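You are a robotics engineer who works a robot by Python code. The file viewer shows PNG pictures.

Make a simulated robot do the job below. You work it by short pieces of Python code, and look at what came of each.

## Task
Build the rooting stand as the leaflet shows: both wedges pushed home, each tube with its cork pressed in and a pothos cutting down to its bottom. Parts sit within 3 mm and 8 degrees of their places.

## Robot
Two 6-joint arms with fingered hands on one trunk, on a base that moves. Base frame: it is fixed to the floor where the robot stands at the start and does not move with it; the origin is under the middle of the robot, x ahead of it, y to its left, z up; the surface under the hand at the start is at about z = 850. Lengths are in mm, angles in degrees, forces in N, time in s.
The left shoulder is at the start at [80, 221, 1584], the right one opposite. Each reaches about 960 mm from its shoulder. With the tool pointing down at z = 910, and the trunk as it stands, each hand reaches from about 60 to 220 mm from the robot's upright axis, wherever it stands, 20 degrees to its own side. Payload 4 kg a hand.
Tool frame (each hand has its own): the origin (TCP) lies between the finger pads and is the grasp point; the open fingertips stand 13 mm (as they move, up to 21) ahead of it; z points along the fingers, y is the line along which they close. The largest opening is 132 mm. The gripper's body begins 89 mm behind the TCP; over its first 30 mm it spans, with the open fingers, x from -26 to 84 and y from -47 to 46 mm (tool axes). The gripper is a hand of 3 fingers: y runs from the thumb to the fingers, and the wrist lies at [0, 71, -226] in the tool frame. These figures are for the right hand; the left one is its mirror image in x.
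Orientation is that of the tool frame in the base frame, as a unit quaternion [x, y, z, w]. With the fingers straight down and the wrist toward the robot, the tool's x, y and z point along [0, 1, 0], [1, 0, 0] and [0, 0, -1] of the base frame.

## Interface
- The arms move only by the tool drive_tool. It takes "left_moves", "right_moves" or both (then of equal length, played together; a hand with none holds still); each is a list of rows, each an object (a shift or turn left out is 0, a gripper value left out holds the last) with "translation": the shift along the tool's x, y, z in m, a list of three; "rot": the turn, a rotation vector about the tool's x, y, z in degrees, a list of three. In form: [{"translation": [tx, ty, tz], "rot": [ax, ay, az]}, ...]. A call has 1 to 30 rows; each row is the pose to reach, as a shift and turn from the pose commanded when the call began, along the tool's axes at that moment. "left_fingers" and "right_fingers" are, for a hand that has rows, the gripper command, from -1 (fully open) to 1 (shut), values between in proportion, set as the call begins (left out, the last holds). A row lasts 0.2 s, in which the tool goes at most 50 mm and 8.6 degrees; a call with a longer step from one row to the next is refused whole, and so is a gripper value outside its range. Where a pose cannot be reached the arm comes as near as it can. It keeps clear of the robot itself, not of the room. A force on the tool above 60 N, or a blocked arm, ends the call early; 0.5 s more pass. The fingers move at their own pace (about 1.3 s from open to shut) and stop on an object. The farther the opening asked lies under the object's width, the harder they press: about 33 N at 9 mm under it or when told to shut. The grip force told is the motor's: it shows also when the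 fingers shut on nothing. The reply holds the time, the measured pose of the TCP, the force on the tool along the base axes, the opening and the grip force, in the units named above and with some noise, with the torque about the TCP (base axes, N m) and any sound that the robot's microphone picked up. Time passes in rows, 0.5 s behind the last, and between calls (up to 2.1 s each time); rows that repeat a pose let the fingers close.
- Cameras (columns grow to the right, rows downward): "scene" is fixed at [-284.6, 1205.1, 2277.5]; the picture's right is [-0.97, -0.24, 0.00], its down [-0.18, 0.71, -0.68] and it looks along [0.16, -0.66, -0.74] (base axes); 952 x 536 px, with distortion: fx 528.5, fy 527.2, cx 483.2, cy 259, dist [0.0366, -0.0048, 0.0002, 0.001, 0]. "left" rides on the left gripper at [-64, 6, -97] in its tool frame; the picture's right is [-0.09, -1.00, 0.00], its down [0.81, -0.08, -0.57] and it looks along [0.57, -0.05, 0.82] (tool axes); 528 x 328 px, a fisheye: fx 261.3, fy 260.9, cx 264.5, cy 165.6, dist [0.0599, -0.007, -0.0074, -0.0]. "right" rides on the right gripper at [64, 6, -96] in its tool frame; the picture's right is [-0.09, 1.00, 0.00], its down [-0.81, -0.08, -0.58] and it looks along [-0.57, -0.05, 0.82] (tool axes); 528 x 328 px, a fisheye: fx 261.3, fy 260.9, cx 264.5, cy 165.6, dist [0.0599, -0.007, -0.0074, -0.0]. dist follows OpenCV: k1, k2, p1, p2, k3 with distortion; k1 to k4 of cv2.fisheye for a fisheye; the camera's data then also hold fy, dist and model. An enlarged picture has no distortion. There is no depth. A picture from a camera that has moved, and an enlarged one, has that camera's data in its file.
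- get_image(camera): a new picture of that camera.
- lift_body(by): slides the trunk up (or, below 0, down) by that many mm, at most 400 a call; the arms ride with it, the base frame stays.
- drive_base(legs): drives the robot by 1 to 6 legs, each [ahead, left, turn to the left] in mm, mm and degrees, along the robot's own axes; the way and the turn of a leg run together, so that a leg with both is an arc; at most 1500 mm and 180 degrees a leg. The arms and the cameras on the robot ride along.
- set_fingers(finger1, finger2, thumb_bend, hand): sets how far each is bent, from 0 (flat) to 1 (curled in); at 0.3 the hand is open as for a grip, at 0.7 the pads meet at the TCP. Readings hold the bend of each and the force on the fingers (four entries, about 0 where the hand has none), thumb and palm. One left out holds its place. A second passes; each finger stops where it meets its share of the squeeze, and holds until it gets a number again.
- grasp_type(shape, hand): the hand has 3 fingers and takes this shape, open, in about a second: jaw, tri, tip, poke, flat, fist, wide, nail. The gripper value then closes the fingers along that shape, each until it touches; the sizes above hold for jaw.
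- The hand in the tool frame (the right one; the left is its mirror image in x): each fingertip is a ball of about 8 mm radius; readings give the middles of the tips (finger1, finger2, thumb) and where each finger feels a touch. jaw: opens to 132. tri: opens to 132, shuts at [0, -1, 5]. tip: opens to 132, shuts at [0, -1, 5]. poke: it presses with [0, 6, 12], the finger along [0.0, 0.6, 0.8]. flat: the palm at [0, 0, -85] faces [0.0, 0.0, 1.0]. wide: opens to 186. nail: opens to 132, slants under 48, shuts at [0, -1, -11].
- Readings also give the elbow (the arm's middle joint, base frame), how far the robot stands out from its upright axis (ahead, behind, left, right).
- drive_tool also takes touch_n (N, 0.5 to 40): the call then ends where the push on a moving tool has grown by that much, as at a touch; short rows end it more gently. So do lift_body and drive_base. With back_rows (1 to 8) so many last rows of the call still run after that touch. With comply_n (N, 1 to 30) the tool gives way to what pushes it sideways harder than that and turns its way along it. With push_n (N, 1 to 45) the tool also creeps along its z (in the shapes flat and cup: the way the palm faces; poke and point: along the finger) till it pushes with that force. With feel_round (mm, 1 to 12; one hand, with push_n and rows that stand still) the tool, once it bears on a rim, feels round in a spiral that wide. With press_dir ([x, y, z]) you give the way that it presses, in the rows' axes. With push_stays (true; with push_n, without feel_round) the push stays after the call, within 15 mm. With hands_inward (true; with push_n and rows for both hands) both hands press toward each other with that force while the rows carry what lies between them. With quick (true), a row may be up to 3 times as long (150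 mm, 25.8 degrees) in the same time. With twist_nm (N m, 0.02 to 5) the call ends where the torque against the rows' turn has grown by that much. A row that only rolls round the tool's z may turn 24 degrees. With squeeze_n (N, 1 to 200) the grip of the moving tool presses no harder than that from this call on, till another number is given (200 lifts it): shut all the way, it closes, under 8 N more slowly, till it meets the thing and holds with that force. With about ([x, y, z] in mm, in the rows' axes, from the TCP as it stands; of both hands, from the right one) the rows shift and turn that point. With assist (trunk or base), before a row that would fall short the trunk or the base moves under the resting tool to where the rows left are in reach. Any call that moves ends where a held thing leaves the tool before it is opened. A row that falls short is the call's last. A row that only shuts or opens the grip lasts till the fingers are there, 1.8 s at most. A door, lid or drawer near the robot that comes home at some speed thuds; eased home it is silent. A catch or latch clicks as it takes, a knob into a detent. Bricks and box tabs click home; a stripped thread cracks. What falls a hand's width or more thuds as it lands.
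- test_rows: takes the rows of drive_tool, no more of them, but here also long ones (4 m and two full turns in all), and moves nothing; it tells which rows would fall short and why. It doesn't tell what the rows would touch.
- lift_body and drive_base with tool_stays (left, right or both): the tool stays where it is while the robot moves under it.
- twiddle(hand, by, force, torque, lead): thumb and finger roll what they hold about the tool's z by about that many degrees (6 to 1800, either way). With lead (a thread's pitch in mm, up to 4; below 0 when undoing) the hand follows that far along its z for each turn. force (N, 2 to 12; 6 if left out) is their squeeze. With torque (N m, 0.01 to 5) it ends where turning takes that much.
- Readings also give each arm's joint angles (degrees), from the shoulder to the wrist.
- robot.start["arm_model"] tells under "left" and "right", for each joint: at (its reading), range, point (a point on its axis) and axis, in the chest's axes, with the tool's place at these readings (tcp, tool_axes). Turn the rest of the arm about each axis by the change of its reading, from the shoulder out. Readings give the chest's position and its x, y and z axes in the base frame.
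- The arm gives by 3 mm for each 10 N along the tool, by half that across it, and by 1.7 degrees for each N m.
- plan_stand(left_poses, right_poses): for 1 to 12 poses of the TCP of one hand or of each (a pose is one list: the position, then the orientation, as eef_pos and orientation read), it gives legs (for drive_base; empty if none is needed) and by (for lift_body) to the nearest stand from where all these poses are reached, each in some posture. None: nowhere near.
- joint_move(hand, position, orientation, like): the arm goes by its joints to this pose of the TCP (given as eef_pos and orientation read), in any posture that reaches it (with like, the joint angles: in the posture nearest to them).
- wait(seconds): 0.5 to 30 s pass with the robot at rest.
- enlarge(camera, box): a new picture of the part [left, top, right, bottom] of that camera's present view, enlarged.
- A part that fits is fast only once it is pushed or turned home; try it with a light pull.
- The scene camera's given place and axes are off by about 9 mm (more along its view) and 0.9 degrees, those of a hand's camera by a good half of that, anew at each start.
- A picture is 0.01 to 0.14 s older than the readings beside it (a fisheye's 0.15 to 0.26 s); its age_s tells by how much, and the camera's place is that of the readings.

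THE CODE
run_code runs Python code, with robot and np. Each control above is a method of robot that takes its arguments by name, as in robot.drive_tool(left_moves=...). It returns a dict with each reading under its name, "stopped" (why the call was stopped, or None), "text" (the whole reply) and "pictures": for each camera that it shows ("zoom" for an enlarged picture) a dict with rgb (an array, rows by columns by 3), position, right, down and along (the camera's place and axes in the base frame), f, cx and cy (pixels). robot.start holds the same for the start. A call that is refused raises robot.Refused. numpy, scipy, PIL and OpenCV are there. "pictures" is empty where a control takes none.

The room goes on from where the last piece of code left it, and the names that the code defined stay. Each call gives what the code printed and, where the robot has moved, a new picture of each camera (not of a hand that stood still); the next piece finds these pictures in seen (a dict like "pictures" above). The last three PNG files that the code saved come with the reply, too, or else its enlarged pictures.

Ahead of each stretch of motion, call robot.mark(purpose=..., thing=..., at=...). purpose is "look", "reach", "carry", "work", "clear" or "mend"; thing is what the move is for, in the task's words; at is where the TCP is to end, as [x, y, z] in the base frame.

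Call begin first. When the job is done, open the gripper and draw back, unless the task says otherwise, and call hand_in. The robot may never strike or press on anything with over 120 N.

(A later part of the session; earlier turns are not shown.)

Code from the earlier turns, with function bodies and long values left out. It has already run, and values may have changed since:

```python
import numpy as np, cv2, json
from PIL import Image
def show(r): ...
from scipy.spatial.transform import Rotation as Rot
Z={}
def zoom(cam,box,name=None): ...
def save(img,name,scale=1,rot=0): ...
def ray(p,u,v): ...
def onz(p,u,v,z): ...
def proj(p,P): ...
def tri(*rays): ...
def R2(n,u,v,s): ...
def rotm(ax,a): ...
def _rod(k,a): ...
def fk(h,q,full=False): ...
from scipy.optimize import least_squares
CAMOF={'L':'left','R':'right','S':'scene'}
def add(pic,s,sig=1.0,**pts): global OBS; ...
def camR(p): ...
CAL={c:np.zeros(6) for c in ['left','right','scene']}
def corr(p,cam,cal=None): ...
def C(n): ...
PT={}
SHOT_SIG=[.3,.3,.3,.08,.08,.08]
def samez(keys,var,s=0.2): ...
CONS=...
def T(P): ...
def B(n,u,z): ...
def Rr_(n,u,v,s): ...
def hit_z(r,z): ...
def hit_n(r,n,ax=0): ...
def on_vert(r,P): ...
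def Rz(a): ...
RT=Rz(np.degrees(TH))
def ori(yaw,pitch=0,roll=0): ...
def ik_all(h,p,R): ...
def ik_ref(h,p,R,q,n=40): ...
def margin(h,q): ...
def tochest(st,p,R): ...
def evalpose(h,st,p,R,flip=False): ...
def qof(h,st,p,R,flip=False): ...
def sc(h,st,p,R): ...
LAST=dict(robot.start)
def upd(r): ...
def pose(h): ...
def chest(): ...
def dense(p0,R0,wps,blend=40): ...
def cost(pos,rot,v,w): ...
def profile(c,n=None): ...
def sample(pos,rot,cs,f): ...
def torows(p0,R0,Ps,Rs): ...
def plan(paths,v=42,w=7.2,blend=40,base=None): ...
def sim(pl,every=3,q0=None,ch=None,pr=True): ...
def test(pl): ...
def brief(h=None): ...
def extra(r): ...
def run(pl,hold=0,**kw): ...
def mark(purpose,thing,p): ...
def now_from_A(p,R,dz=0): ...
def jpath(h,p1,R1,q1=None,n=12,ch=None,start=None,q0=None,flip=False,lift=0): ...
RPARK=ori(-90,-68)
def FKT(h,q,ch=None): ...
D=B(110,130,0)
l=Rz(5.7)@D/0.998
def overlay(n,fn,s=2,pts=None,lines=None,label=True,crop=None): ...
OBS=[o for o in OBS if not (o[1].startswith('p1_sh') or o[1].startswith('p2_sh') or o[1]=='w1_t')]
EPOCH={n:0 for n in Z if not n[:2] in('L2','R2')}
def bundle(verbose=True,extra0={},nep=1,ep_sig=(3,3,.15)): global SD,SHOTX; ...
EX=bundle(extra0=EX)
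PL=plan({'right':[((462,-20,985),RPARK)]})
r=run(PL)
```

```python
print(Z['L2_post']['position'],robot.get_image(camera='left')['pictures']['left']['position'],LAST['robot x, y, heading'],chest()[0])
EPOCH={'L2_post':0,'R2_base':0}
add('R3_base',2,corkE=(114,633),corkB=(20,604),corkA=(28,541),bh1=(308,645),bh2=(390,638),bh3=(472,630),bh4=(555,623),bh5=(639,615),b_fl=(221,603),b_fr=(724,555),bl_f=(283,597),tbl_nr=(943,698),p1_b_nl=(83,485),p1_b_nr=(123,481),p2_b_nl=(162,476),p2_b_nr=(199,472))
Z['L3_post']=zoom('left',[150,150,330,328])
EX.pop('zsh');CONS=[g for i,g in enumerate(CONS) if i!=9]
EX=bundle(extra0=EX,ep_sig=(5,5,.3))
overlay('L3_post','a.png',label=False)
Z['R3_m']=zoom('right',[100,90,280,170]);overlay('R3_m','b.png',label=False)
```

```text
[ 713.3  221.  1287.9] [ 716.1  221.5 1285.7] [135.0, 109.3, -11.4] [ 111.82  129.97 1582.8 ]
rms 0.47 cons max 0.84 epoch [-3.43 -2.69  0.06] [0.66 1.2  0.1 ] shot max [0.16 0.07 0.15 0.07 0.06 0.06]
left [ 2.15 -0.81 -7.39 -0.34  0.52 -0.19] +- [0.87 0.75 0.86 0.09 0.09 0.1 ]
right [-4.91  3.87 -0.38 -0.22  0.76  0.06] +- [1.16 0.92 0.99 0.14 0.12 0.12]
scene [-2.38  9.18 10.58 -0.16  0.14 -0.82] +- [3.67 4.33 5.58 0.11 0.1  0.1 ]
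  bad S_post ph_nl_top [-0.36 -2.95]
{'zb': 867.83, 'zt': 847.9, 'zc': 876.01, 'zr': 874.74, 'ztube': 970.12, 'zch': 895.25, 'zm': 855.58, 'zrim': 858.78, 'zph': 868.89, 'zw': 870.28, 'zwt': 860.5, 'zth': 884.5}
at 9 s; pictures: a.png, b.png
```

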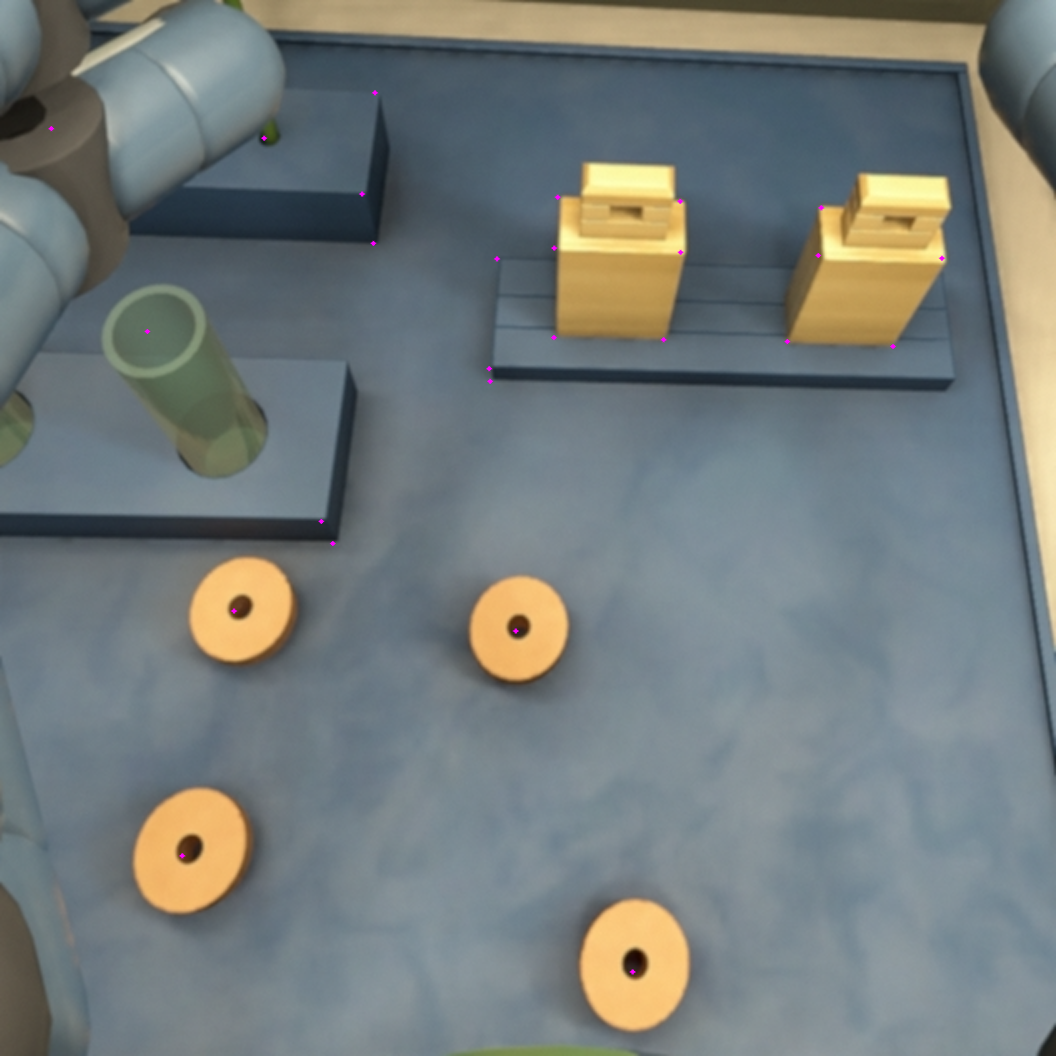

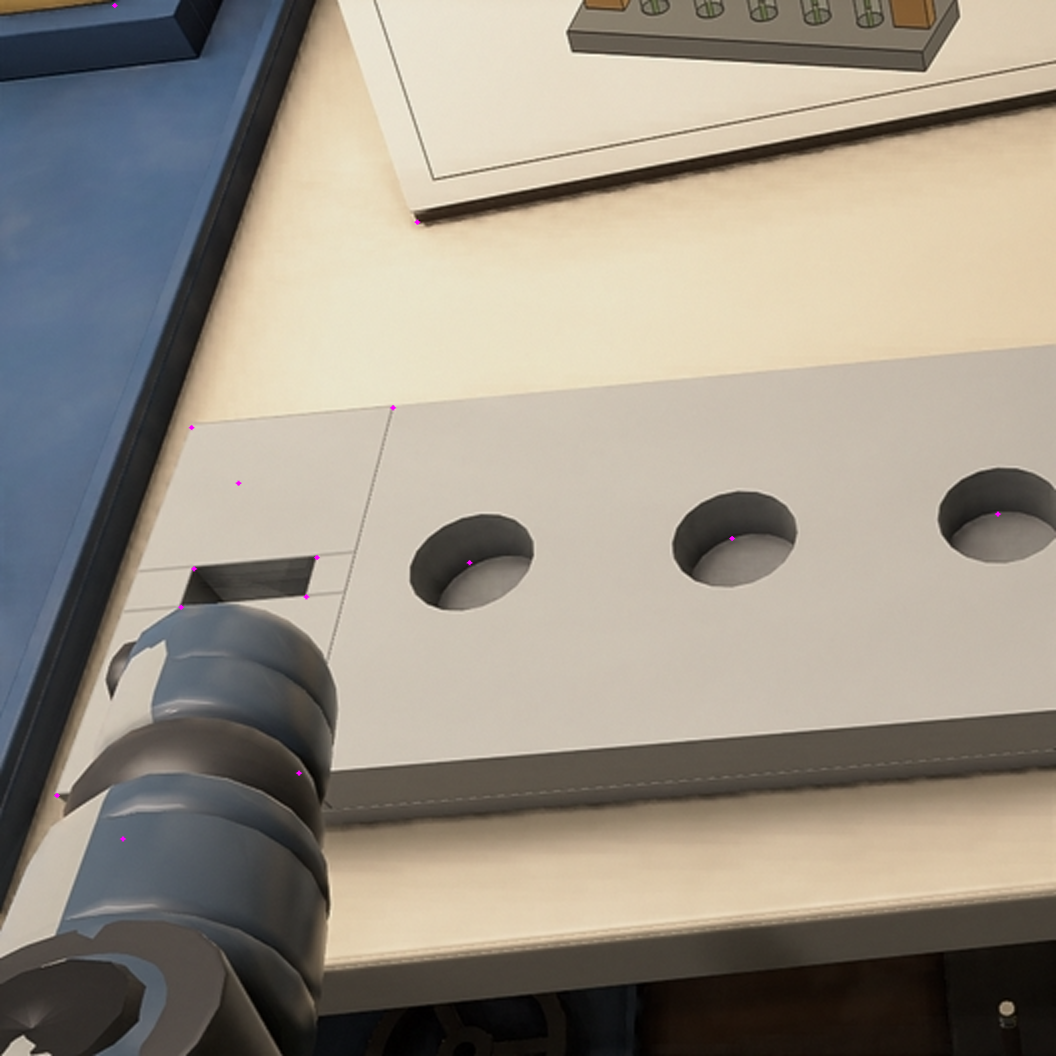

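```python
def camrel(h):
    p=robot.get_image(camera=h)['pictures'][h];P=np.array(LAST[h+'_eef_pos']);R=Rot.from_quat(LAST[h+'_orientation']).as_matrix()
    return p['position'],R.T@(p['position']-P),p['along']*1000,p['right']*1000
print(LAST['left_eef_pos'],LAST['left_orientation'],*camrel('left'))
for i in range(3):
    r=upd(robot.wait(seconds=0.5));print(LAST['time'],LAST['left_eef_pos'],LAST['left_orientation'],*camrel('left'),LAST['right_eef_pos'],camrel('right')[:2],LAST['robot x, y, heading'])
print(Z['L2_post']['along']*1000,Z['L2_post']['right']*1000)
```

```text
[779.7, 203.6, 1191.6] [0.083, 0.825, -0.056, 0.556] [ 716.1  221.5 1285.7] [-62.49   4.86 -96.39] [ 523.7 -160.3 -836.7] [-164.2 -982.7   85.5]
9.5 [779.5, 203.7, 1191.7] [0.083, 0.825, -0.056, 0.556] [ 715.9  221.6 1285.7] [-62.4    4.86 -96.35] [ 523.7 -160.3 -836.7] [-164.2 -982.7   85.5] [448.9, -111.3, 985.5] (array([ 383.6, -102.5, 1080.7]), array([ 63.31,   4.65, -96.82])) [135.0, 109.3, -11.4]
10.0 [779.6, 203.7, 1191.6] [0.083, 0.825, -0.056, 0.556] [ 716.   221.7 1285.6] [-62.39   4.96 -96.37] [ 523.7 -160.3 -836.7] [-164.1 -982.7   85.6] [448.9, -111.2, 985.6] (array([ 385.1, -102.1, 1079.9]), array([ 63.01,   4.05, -95.18])) [135.0, 109.3, -11.4]
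10.5 [779.6, 203.7, 1191.6] [0.083, 0.825, -0.056, 0.556] [ 716.   221.7 1285.6] [-62.39   4.96 -96.37] [ 523.7 -160.3 -836.7] [-164.1 -982.7   85.5] [449.0, -111.2, 985.6] (array([ 385.2, -102.1, 1079.9]), array([ 63.01,   4.05, -95.18])) [135.0, 109.3, -11.4]
[ 522.9 -159.1 -837.4] [-162.6 -983.1   85.2]
at 10 s; pictures: scene
```

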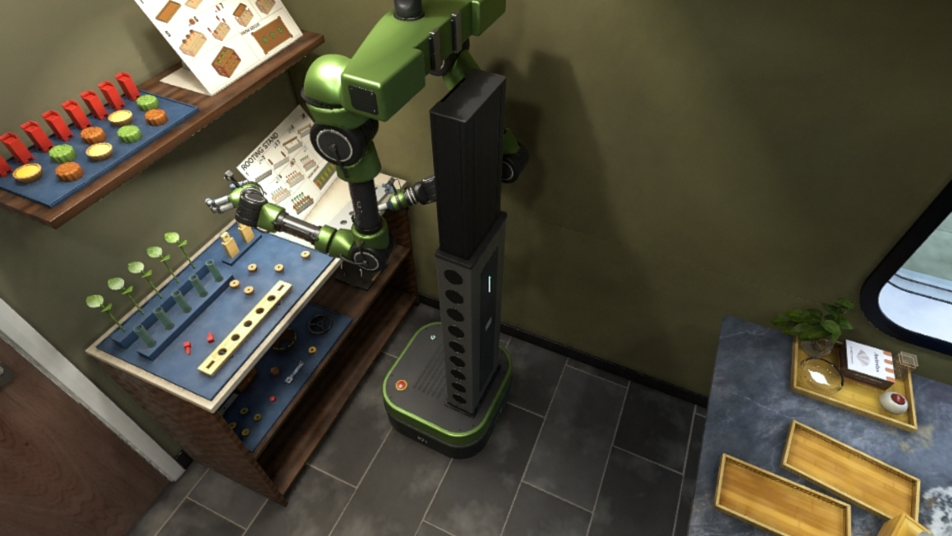

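```python
SHOT_SIG=[1,1,1,.08,.08,.08];EPOCH={}
add('L3_post',2,corkA=(518,627),corkB=(635,963),corkC=(240,607),corkD=(189,849),tube1=(155,330),cut1_b=(269,138),ch_fr_top=(379,91),ch_nr_top=(367,192),ch_nr_bot=(379,241),th_nr_top=(328,519),th_nr_bot=(338,541),ph_nl_top=(492,366),ph_nl_bot=(493,378),ph_fl_top=(500,259),p1_b_nl=(556,336),p1_b_nr=(667,339),p2_b_nl=(787,342),p2_b_nr=(892,345))
add('R3_m',2,bh1=(472,562),bh2=(735,538),m1_fl=(194,567),m1_fr=(317,556),m1_nr=(306,596),b_fl=(192,425),bl_f=(394,406))
EX=bundle(extra0=EX,ep_sig=(.01,.01,.001))
mark('reach','first post',(724,353,972))
r=upd(robot.lift_body(by=-220));extra(r);brief()
Z['L4_post']=zoom('left',[170,40,400,200]);overlay('L4_post','a.png',label=False)
```

```text
rms 0.47 cons max 0.9 epoch [-0.  0. -0.] [0.01 0.01 0.  ] shot max [1.2  1.98 2.3  0.05 0.02 0.08]
left [ 2.53 -1.2  -7.53 -0.35  0.47 -0.08] +- [1.1  1.14 1.41 0.09 0.09 0.1 ]
right [-6.2   3.03 -0.13 -0.25  0.78  0.16] +- [1.47 1.16 1.52 0.14 0.11 0.12]
scene [-5.32  7.39 14.28 -0.21  0.2  -0.78] +- [3.93 4.27 7.2  0.11 0.1  0.1 ]
  bad S_post ph_nl_top [-0.39 -2.87]
{'zb': 868.54, 'zt': 848.6, 'zc': 876.64, 'zr': 875.53, 'ztube': 970.55, 'zch': 895.72, 'zm': 856.14, 'zrim': 859.44, 'zph': 869.39, 'zw': 871.06, 'zwt': 861.29, 'zth': 885.17}
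left t13.8 p [723.   353.48 972.8 ] y [ 0.  1. -0.] z [ 0.93 -0.   -0.38] F [ 0.08  0.12 -1.1 ] gap 72.1 gf 0.0 q [ 12.7  -6.8 114.6  60.7 -64.1  44.4]
right t13.8 p [461.28 -19.61 766.5 ] y [-0. -1.  0.] z [ 0.93 -0.   -0.38] F [-0.39  0.43  0.6 ] gap 132.0 gf 0.0 q [  0.5 -40.6 100.3  99.3 -41.  -12.7]
at 14 s; pictures: scene, right, left, a.png
```

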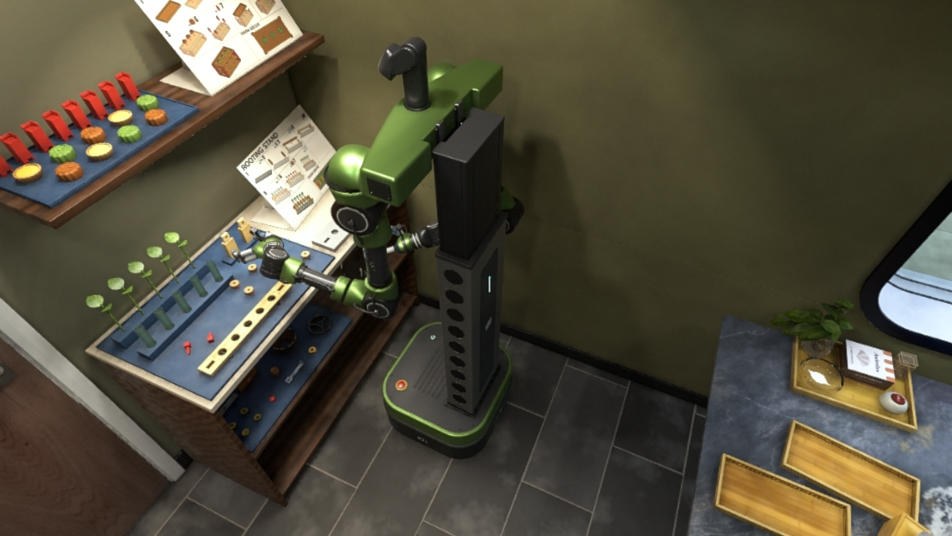

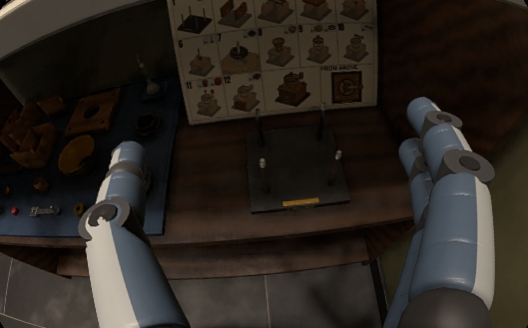

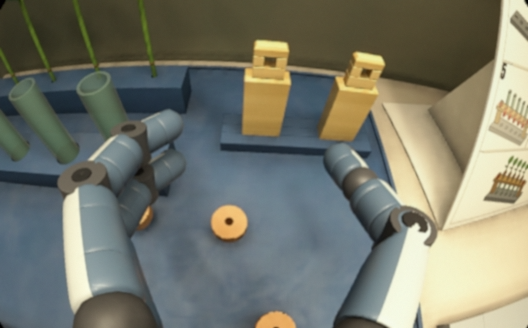

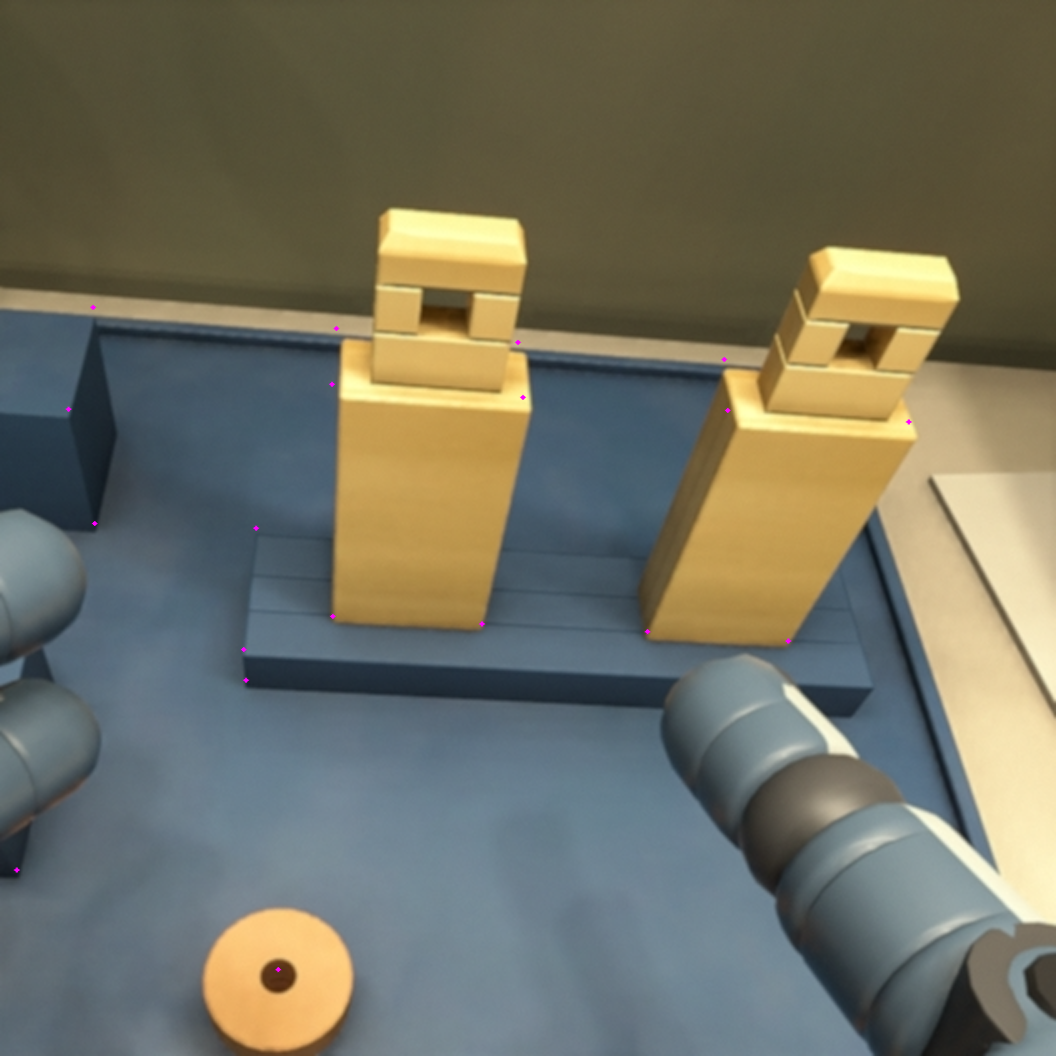

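```python
add('L4_post',2,corkA=(278,976),ch_fr_top=(94,317),ch_nr_top=(70,414),ch_nr_bot=(96,530),ph_nl_top=(244,654),ph_nl_bot=(246,686),ph_fl_top=(257,535),p1_b_nl=(333,623),p1_b_nr=(483,630),p2_b_nl=(647,640),p2_b_nr=(789,646),
    e1_tl=(422,287),e1_tr=(473,291),e1_bl=(419,333),e1_br=(468,337),t1_bl=(372,382),t1_br=(500,391),e2_tl=(850,323),e2_tr=(897,325),e2_bl=(828,365),e2_br=(873,369),t2_bl=(768,411),t2_br=(888,418))
add('L_post',2,e1_tl=(288,465),e1_tr=(295,362),e1_bl=(349,462),e1_br=(357,360),t1_bl=(418,541),t1_br=(437,271))
add('L2_post',2,t1_bl=(584,238),t1_br=(670,241),t2_bl=(846,247),t2_br=(931,250))
add('S_post',1.5,t1_bl=(424,323),t1_br=(467,282),t2_bl=(557,198),t2_br=(601,160))
EX=bundle(extra0=EX,ep_sig=(.01,.01,.001))
for k in sorted(PT):
    if k[:2] in('e1','e2','t1','t2','p1','p2','m1','m2','bh') and 'sh' not in k: print(k,T(PT[k]),SD[k])
print(SHOTX['L4_post'],LAST['left_fingertips'])
def tips(h):
    P=np.array(LAST[h+'_eef_pos']);R=Rot.from_quat(LAST[h+'_orientation']).as_matrix()
    return {'f%d'%i:P+R@np.array(t) for i,t in enumerate(LAST[h+'_fingertips'])}
Z['L4_f']=zoom('left',[110,95,210,195]);overlay('L4_f','a.png',1.5,tips('left'))
Z['L4_t']=zoom('left',[305,120,405,220]);overlay('L4_t','b.png',1.5,tips('left'))
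```

```text
rms 0.46 cons max 0.85 epoch [-0. -0. -0.] [0.01 0.01 0.  ] shot max [1.23 2.11 2.17 0.06 0.03 0.08]
left [ 2.26 -1.82 -7.15 -0.35  0.48 -0.07] +- [1.02 0.98 1.38 0.08 0.08 0.1 ]
right [-5.67  3.29  0.42 -0.26  0.79  0.17] +- [1.34 1.14 1.42 0.14 0.11 0.12]
scene [-5.48  7.9  10.94 -0.21  0.23 -0.78] +- [3.81 4.26 6.   0.11 0.1  0.09]
  bad S_post ph_nl_top [-0.54 -3.02]
{'zb': 867.43, 'zt': 847.44, 'zc': 875.51, 'zr': 874.44, 'ztube': 969.61, 'zch': 894.59, 'zm': 854.9, 'zrim': 858.33, 'zph': 868.29, 'zw': 869.94, 'zwt': 860.14, 'zth': 884.05}
bh1 [582.86  95.42 867.42] [1.11 0.97 1.81]
bh2 [583.45  39.15 867.39] [1.1  1.12 1.81]
bh3 [583.96 -17.05 867.45] [1.11 1.31 1.82]
bh4 [584.67 -73.38 867.44] [1.14 1.51 1.82]
bh5 [ 585.11 -129.92  867.46] [1.18 1.75 1.82]
e1_bl [825.82 351.54 950.66] [2.01 0.75 1.81]
e1_br [826.27 342.04 950.34] [1.97 0.73 1.78]
e1_tl [826.02 351.68 959.88] [1.98 0.74 1.73]
e1_tr [826.13 342.23 959.89] [1.96 0.73 1.73]
e2_bl [926.62 223.6  881.12] [201.   153.9  160.99]
e2_br [926.92 209.43 881.1 ] [195.8  162.93 158.49]
e2_tl [948.9  212.36 881.14] [205.21 157.44 152.  ]
e2_tr [950.45 196.67 881.12] [200.08 166.54 149.12]
m1_fl [587.84 156.88 867.46] [1.13 0.83 1.81]
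m1_fr [587.99 129.74 867.52] [1.11 0.88 1.81]
m1_nl [577.3  156.71 867.45] [1.12 0.84 1.81]
m1_nr [577.25 129.68 867.39] [1.09 0.88 1.81]
m2_fl [ 591.33 -165.2   867.43] [1.22 1.92 1.82]
m2_fr [ 591.26 -191.88  867.42] [1.23 2.04 1.82]
m2_nl [ 580.06 -165.09  867.44] [1.2  1.91 1.82]
m2_nr [ 580.23 -192.1   867.45] [1.22 2.03 1.82]
p1_b_nl [821.07 365.4  868.55] [1.84 0.76 1.88]
p1_b_nr [822.84 327.71 868.34] [1.81 0.73 1.88]
p2_b_nl [824.56 284.93 868.42] [1.81 0.82 1.89]
p2_b_nr [825.81 247.43 868.33] [1.79 0.88 1.89]
t1_bl [824.87 359.59 939.28] [1.87 0.75 1.71]
t1_br [826.65 333.75 938.57] [1.86 0.73 1.72]
t2_bl [828.89 279.06 938.45] [1.98 1.09 1.93]
t2_br [829.83 253.17 938.43] [1.96 1.21 1.95]
[ 0.04 -0.91 -0.28  0.04 -0.02  0.  ] [[-11.0, 43.5, 4.8], [12.1, 44.5, 4.1], [0.3, -44.7, 4.9]]
at 14 s; pictures: a.png, b.png
```

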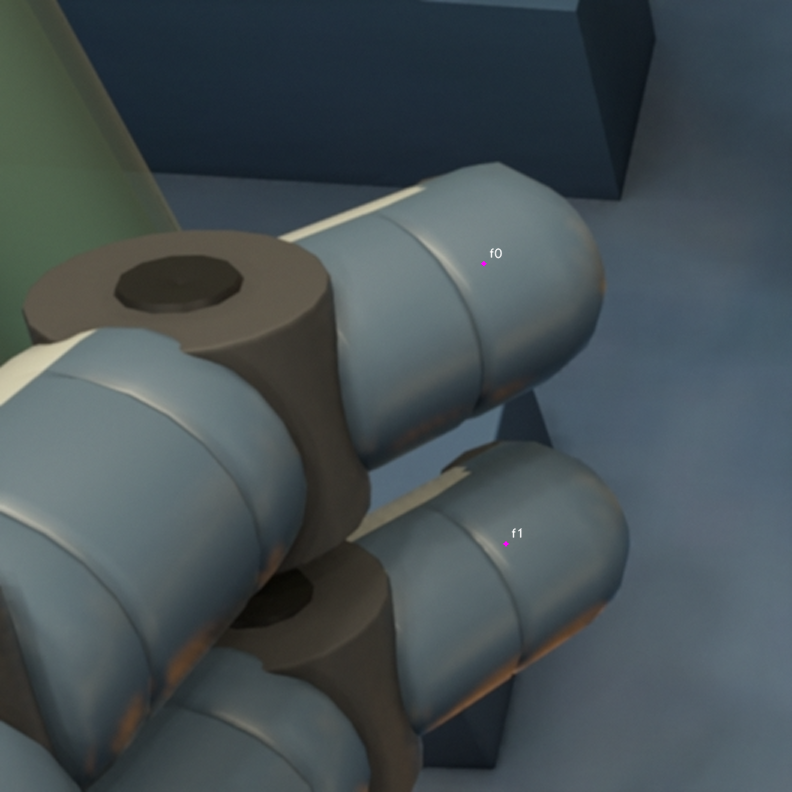

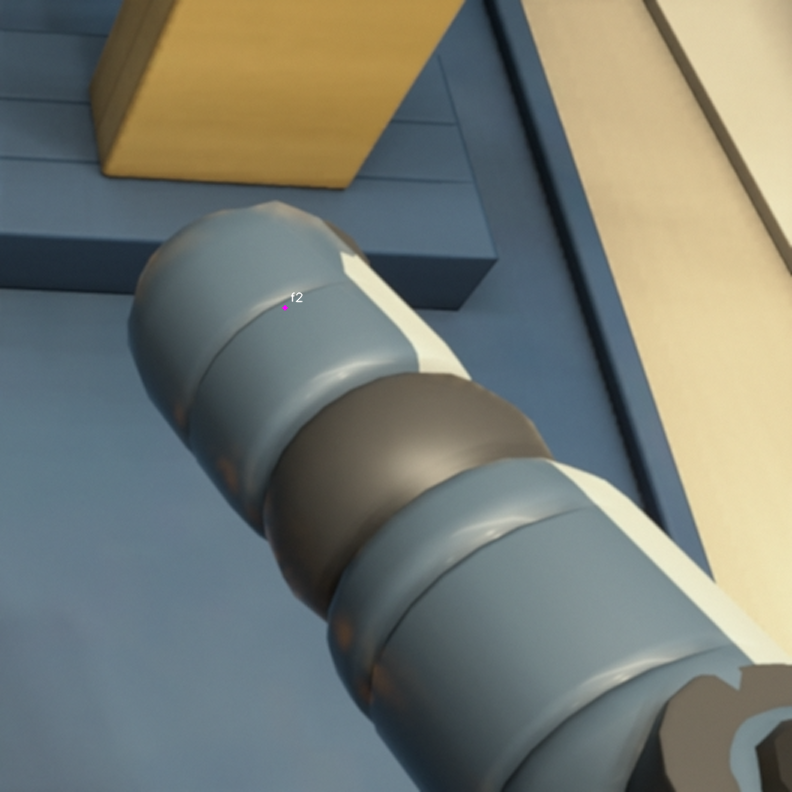

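```python
LOG=[]
CMD={h:pose(h) for h in ['left','right']}
def logpose(h,tag=''):
    p=robot.get_image(camera=h)['pictures'][h];P,R=pose(h)
    LOG.append(dict(h=h,tag=tag,t=LAST['time'],cmd=CMD[h],P=P,R=R,cp=RT.T@p['position'],cR=RT.T@camR(p),q=np.array(LAST[h+'_joint angles']),F=np.array(LAST[h+'_wrist_force'])))
    l=LOG[-1];print('   read-cmd',P-CMD[h][0],np.degrees(Rot.from_matrix(R@CMD[h][1].T).as_rotvec()),'camrel',R.T@(l['cp']-P))
def go(h,wps,v=42,w=7.2,blend=40,hold=0,base=None,check=True,quiet=False,**kw):
    pl=plan({h:wps},v,w,blend,base={h:CMD[h] if base is None else base})
    if check:
        p0,R0,Ps,Rs=pl[h];k=np.unique(np.linspace(0,len(Ps)-1,min(30,len(Ps))).round().astype(int))
        t=robot.test_rows(**{h+'_moves':torows(p0,R0,Ps[k],Rs[k])})['text']
        if 'every row is in reach' not in t:
            print(t);sim(pl,2);raise RuntimeError('not in reach')
    if 'fingers' in kw: kw[h+'_fingers']=kw.pop('fingers')
    r=run(pl,hold=hold,**kw)
    CMD[h]=(pl[h][2][-1],pl[h][3][-1]) if not r['stopped'] else pose(h)
    if not quiet: brief(h);logpose(h)
    return r
def extra(r):
    known=('time:','left_','right_','trunk travel','robot x','stands out','chest ','left joints','right joints')
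    t=[l for l in r['text'].split('\n') if not l.startswith(known)]
    if t or r['stopped']: print('  >>',r['stopped'],t)
def gapcmd(g): return float(np.clip(1-2*g/132,-1,1))
def grip(h,val,n=1,**kw):
    r=upd(robot.drive_tool(**{h+'_moves':[dict(translation=[0,0,0],rot=[0,0,0])]*n,h+'_fingers':val},**kw));extra(r);brief(h)
    print('   tips',LAST[h+'_fingertips'],'ff',LAST[h+'_finger forces'],[ (k,v) for k,v in r.items() if 'touch' in k]);return r
logpose('left')
Rg=ori(92,68);c=np.array([830.5,346.5,916]);pg=c-4.6*Rg[:,2]
mark('reach','first post',pg)
go('left',[(pg-45*Rg[:,2],Rg,25),(pg,Rg)],v=30,fingers=gapcmd(58))
Z['L5']=zoom('left',[150,30,380,260]);overlay('L5','a.png',label=False)
Z['S5']=zoom('scene',[195,205,295,275]);save(Z['S5'],'b.png',1.2)
```

```text
read-cmd [0. 0. 0.] [0. 0. 0.] camrel [-61.46   5.17 -98.13]
left t15.4 p [826.62 346.01 917.2 ] y [-0.03  1.    0.  ] z [ 0.93  0.03 -0.38] F [-0.33  0.65 -0.3 ] gap 57.8 gf 0.0 q [  7.7   7.   90.1  63.  -53.1  37.3]
   read-cmd [ 0.38 -0.34 -0.52] [ 0.03  0.18 -0.11] camrel [-63.2    4.47 -97.95]
at 15 s; pictures: scene, left, a.png, b.png
```

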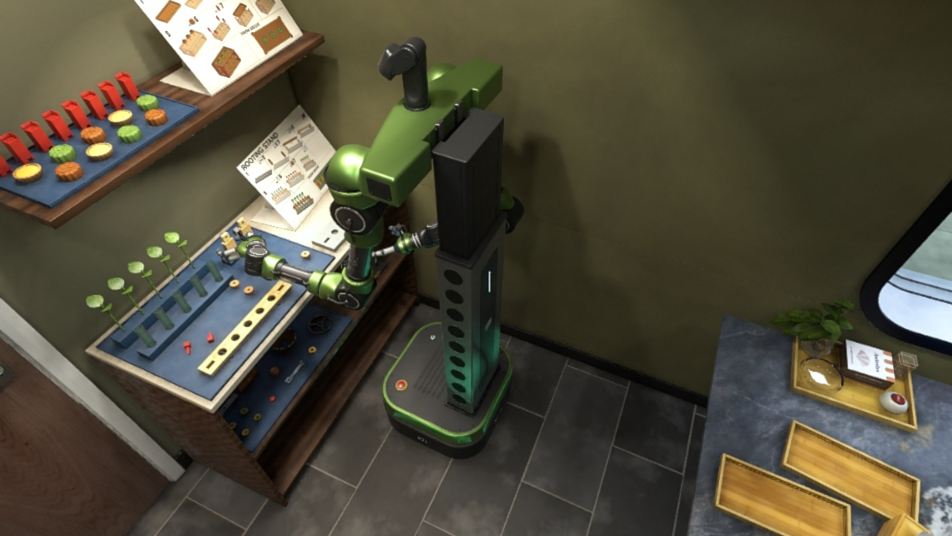

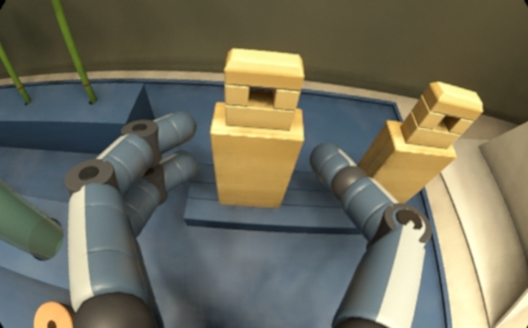

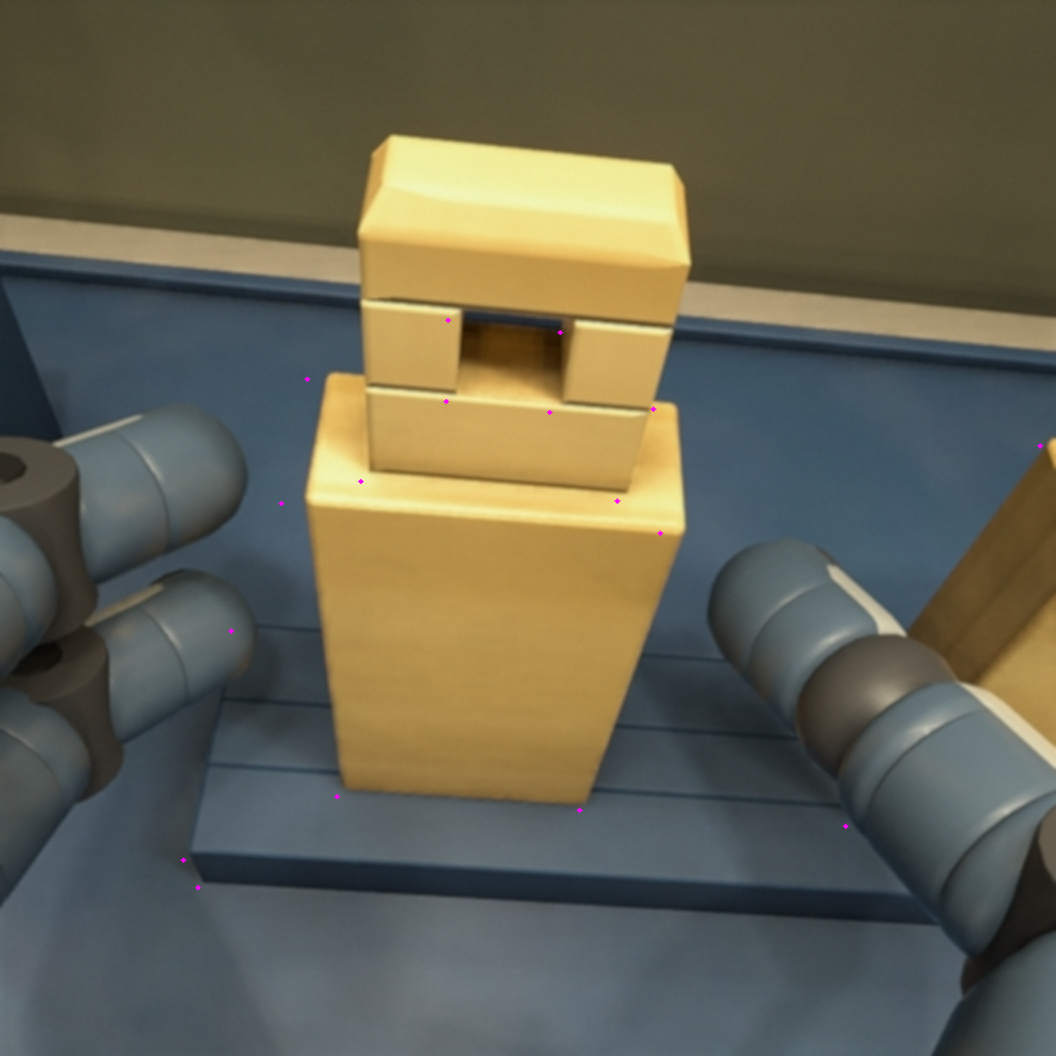

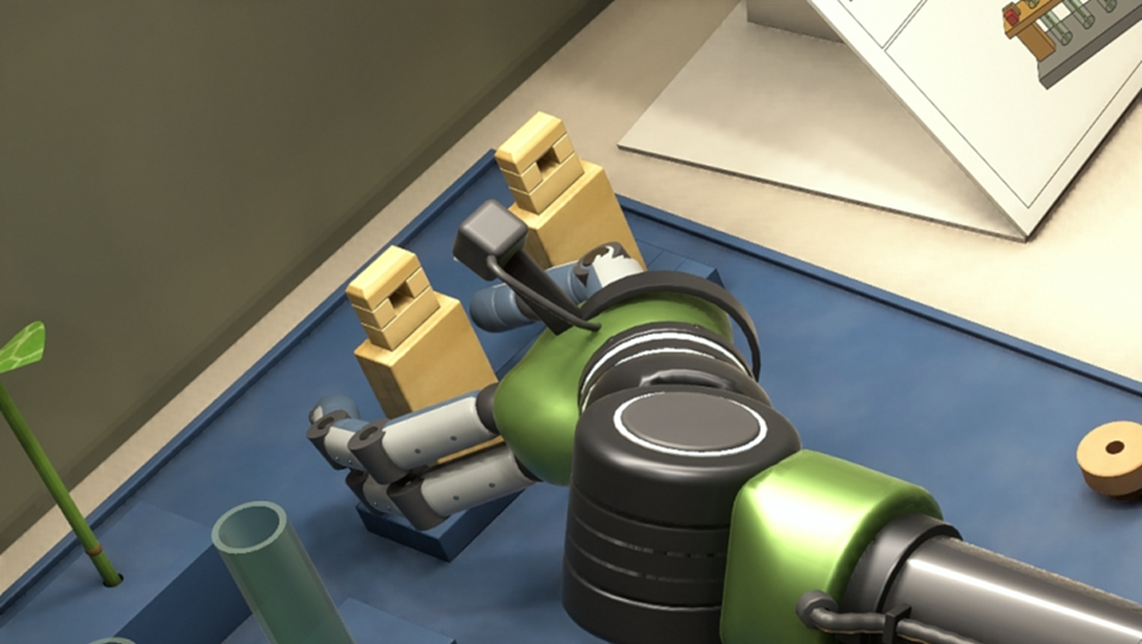

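```python
add('L5',2,sig=1.2,e1_tl=(462,309),e1_tr=(575,319),e1_bl=(456,391),e1_br=(563,402),t1_bl=(370,470),t1_br=(628,490),p1_b_nl=(342,790),p1_b_nr=(589,804),ph_nl_top=(191,851),ph_nl_bot=(203,882))
OBS=[o for o in OBS if not o[1].startswith('e2_')]
EX=bundle(extra0=EX,ep_sig=(.01,.01,.001))
for k in sorted(PT):
    if k[:2] in('e1','t1','t2','p1','p2') and 'sh' not in k: print(k,T(PT[k]),SD[k])
print(SHOTX['L5'])
def camtool(h):
    """calibrated camera pose in the tool frame"""
    L=[l for l in LOG if l['h']==h];nom=np.array([-64,6,-97.]) if h=='left' else np.array([64,6,-96.])
    t=np.mean([l['R'].T@(l['cp']-l['P']) for l in L]+[nom]*3,0)
    Rm=Rot.from_matrix([l['R'].T@l['cR'] for l in L]).mean().as_matrix()
    return t+Rm@CAL[h][:3],Rm@Rot.from_rotvec(np.radians(CAL[h][3:])).as_matrix()
def shotpose(n):
    q=corr(Z[n],CAMOF[n[0]],CAL[CAMOF[n[0]]]+SHOTX.get(n,0));return RT.T@q['position'],RT.T@camR(q)
def tcp_from_cam(h,cp,cR):
    t,Rm=camtool(h);R=cR@Rm.T;return cp-R@t,R
P,R=tcp_from_cam('left',*shotpose('L5'));print('tcp by vision',P,R[:,1],R[:,2])
for t in LAST['left_fingertips']: print(P+R@np.array(t))
print(camtool('left'))
```

```text
rms 0.47 cons max 0.93 epoch [ 0.  0. -0.] [0.01 0.01 0.  ] shot max [1.21 2.15 2.2  0.06 0.03 0.08]
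left [ 2.02 -1.67 -7.23 -0.33  0.49 -0.07] +- [0.96 0.88 1.37 0.08 0.08 0.1 ]
right [-5.67  3.23  0.29 -0.26  0.79  0.18] +- [1.26 1.12 1.36 0.14 0.11 0.12]
scene [-5.59  8.14 11.06 -0.2   0.23 -0.77] +- [3.68 4.26 5.17 0.11 0.1  0.09]
  bad S_post ph_nl_top [-0.65 -3.04]
{'zb': 867.64, 'zt': 847.65, 'zc': 875.72, 'zr': 874.62, 'ztube': 969.81, 'zch': 894.82, 'zm': 855.23, 'zrim': 858.53, 'zph': 868.54, 'zw': 870.13, 'zwt': 860.34, 'zth': 884.28}
e1_bl [826.06 351.61 950.62] [1.75 0.72 1.59]
e1_br [826.09 341.93 950.75] [1.67 0.71 1.52]
e1_tl [825.96 351.59 960.14] [1.72 0.72 1.51]
e1_tr [825.92 342.12 960.41] [1.66 0.71 1.47]
p1_b_nl [821.11 365.41 868.8 ] [1.58 0.74 1.64]
p1_b_nr [822.85 327.6  868.64] [1.56 0.72 1.63]
p2_b_nl [824.6  284.9  868.67] [1.58 0.8  1.64]
p2_b_nr [825.85 247.4  868.58] [1.57 0.84 1.64]
t1_bl [824.94 359.61 939.53] [1.64 0.73 1.53]
t1_br [826.7  333.73 938.84] [1.6  0.71 1.49]
t2_bl [828.89 279.04 938.72] [1.78 1.07 1.78]
t2_br [829.83 253.16 938.71] [1.77 1.19 1.79]
[-0.82  0.66  0.12 -0.02 -0.01 -0.01]
tcp by vision [825.52 345.58 916.72] [-0.03  1.   -0.  ] [ 0.93  0.03 -0.38]
[833.8  382.48 926.44]
[825.04 382.68 903.44]
[830.26 307.32 915.74]
(array([ -69.02,    4.03, -102.38]), array([[-0.1 ,  0.81,  0.58],
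       [-1.  , -0.08, -0.06],
       [-0.01, -0.58,  0.82]]))
at 15 s; pictures: none, as the robot has not moved
```

```python
p,R=CMD['left']
go('left',[(p+np.array([1.2,1.2,0]),R)],hold=3,fingers=1.0)
print(LAST['left_fingertips'],LAST['left_finger forces'])
Z['L6']=zoom('left',[150,30,380,260]);overlay('L6','a.png',label=False)
```

```text
left t17.3 p [827.69 347.25 917.5 ] y [-0.03  1.   -0.  ] z [ 0.93  0.03 -0.38] F [-0.33 -0.88  0.6 ] gap 34.3 gf 33.0 q [  7.9   7.2  89.7  63.2 -53.2  37.1]
   read-cmd [ 0.26 -0.3  -0.22] [-0.13  0.16 -0.08] camrel [-62.62   5.92 -97.33]
[[-11.6, 25.0, 4.7], [12.0, 24.9, 5.7], [0.0, -23.5, 2.7]] [15.9, 15.6, 0.1, 0.0, 33.2, 0.0]
at 17 s; pictures: scene, left, a.png
```

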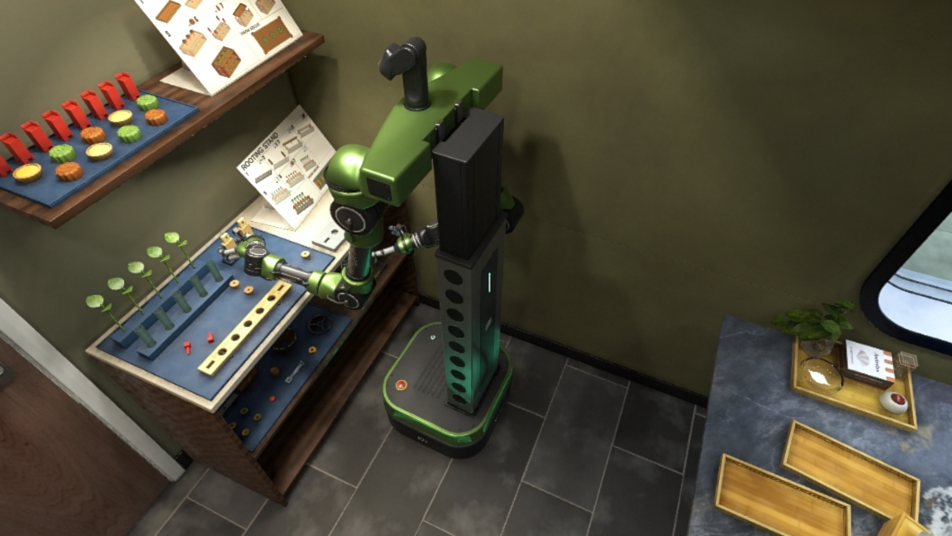

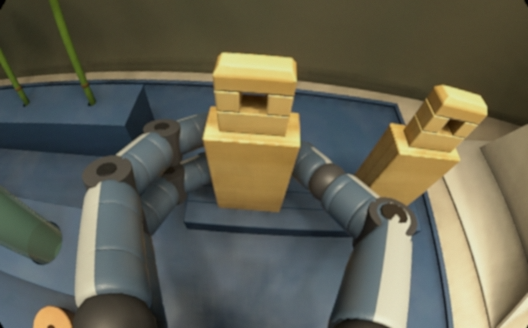

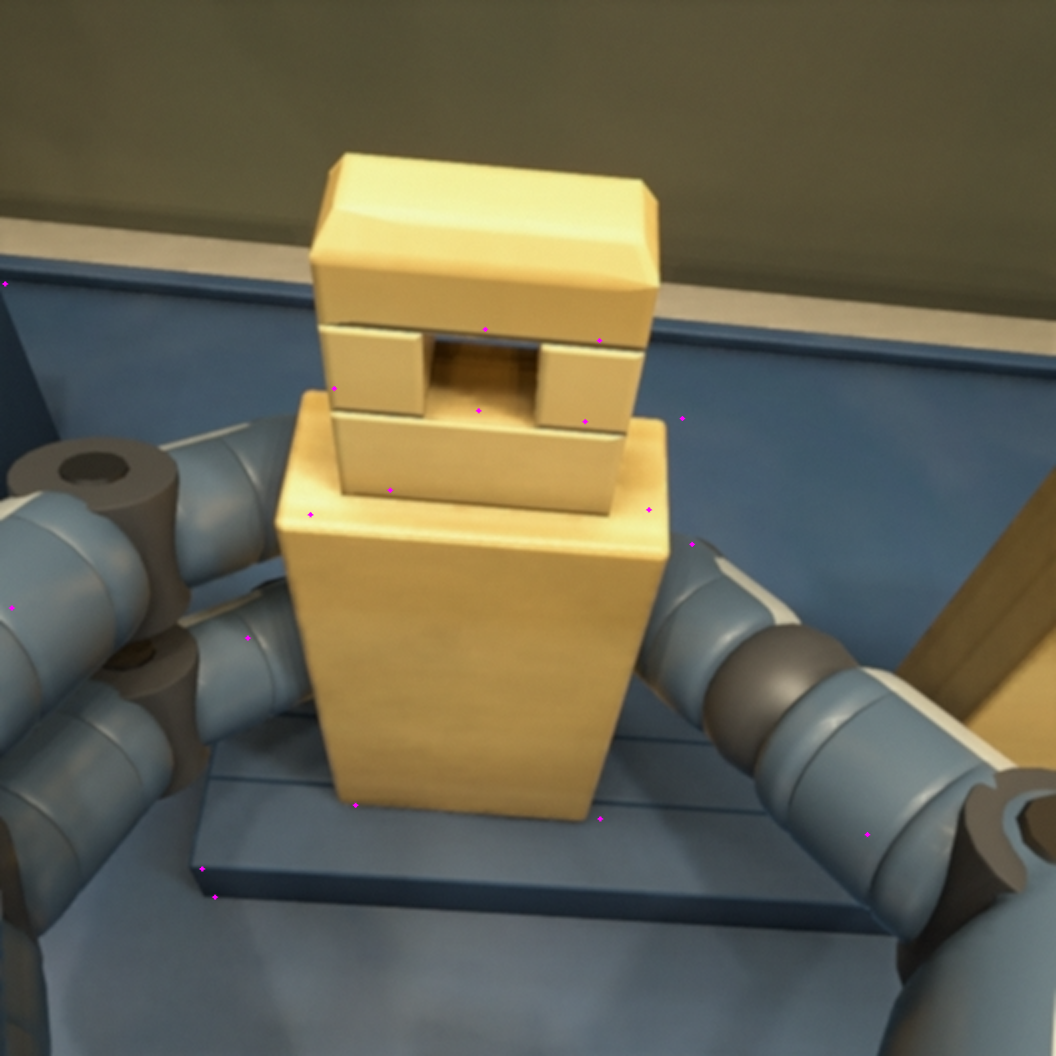

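```python
p,R=CMD['left']
Rp=ori(90.6,68);ph=np.array([585.7,-178.6,941.5])-np.array([3.5,0,0])
mark('carry','first post',ph-np.array([0,0,25]))
go('left',[(p+np.array([0,0,22]),R)],v=12,quiet=True);brief('left')
go('left',[(p+np.array([-5,0,55]),R,20),((690,300,985),Rp,70),((600,0,985),Rp,80),(ph+np.array([0,0,25]),Rp,20),(ph,Rp)])
Z['L7']=zoom('left',[150,30,380,260]);overlay('L7','a.png',label=False)
```

```text
left t18.8 p [829.42 348.82 937.3 ] y [-0.03  1.   -0.  ] z [ 0.93  0.03 -0.38] F [-0.43  0.63 -0.8 ] gap 34.3 gf 33.0 q [  8.    7.5  92.9  61.  -55.   40.8]
left t23.0 p [ 582.63 -178.26  941.7 ] y [-0.01  1.    0.  ] z [ 0.93  0.01 -0.37] F [-0.08 -0.12 -1.  ] gap 34.3 gf 32.9 q [-68.6  17.8  79.4 -47.9 -35.8 154.6]
   read-cmd [0.43 0.34 0.2 ] [ 0.11 -0.2  -0.22] camrel [-61.82   3.58 -96.65]
at 23 s; pictures: scene, left, a.png
```

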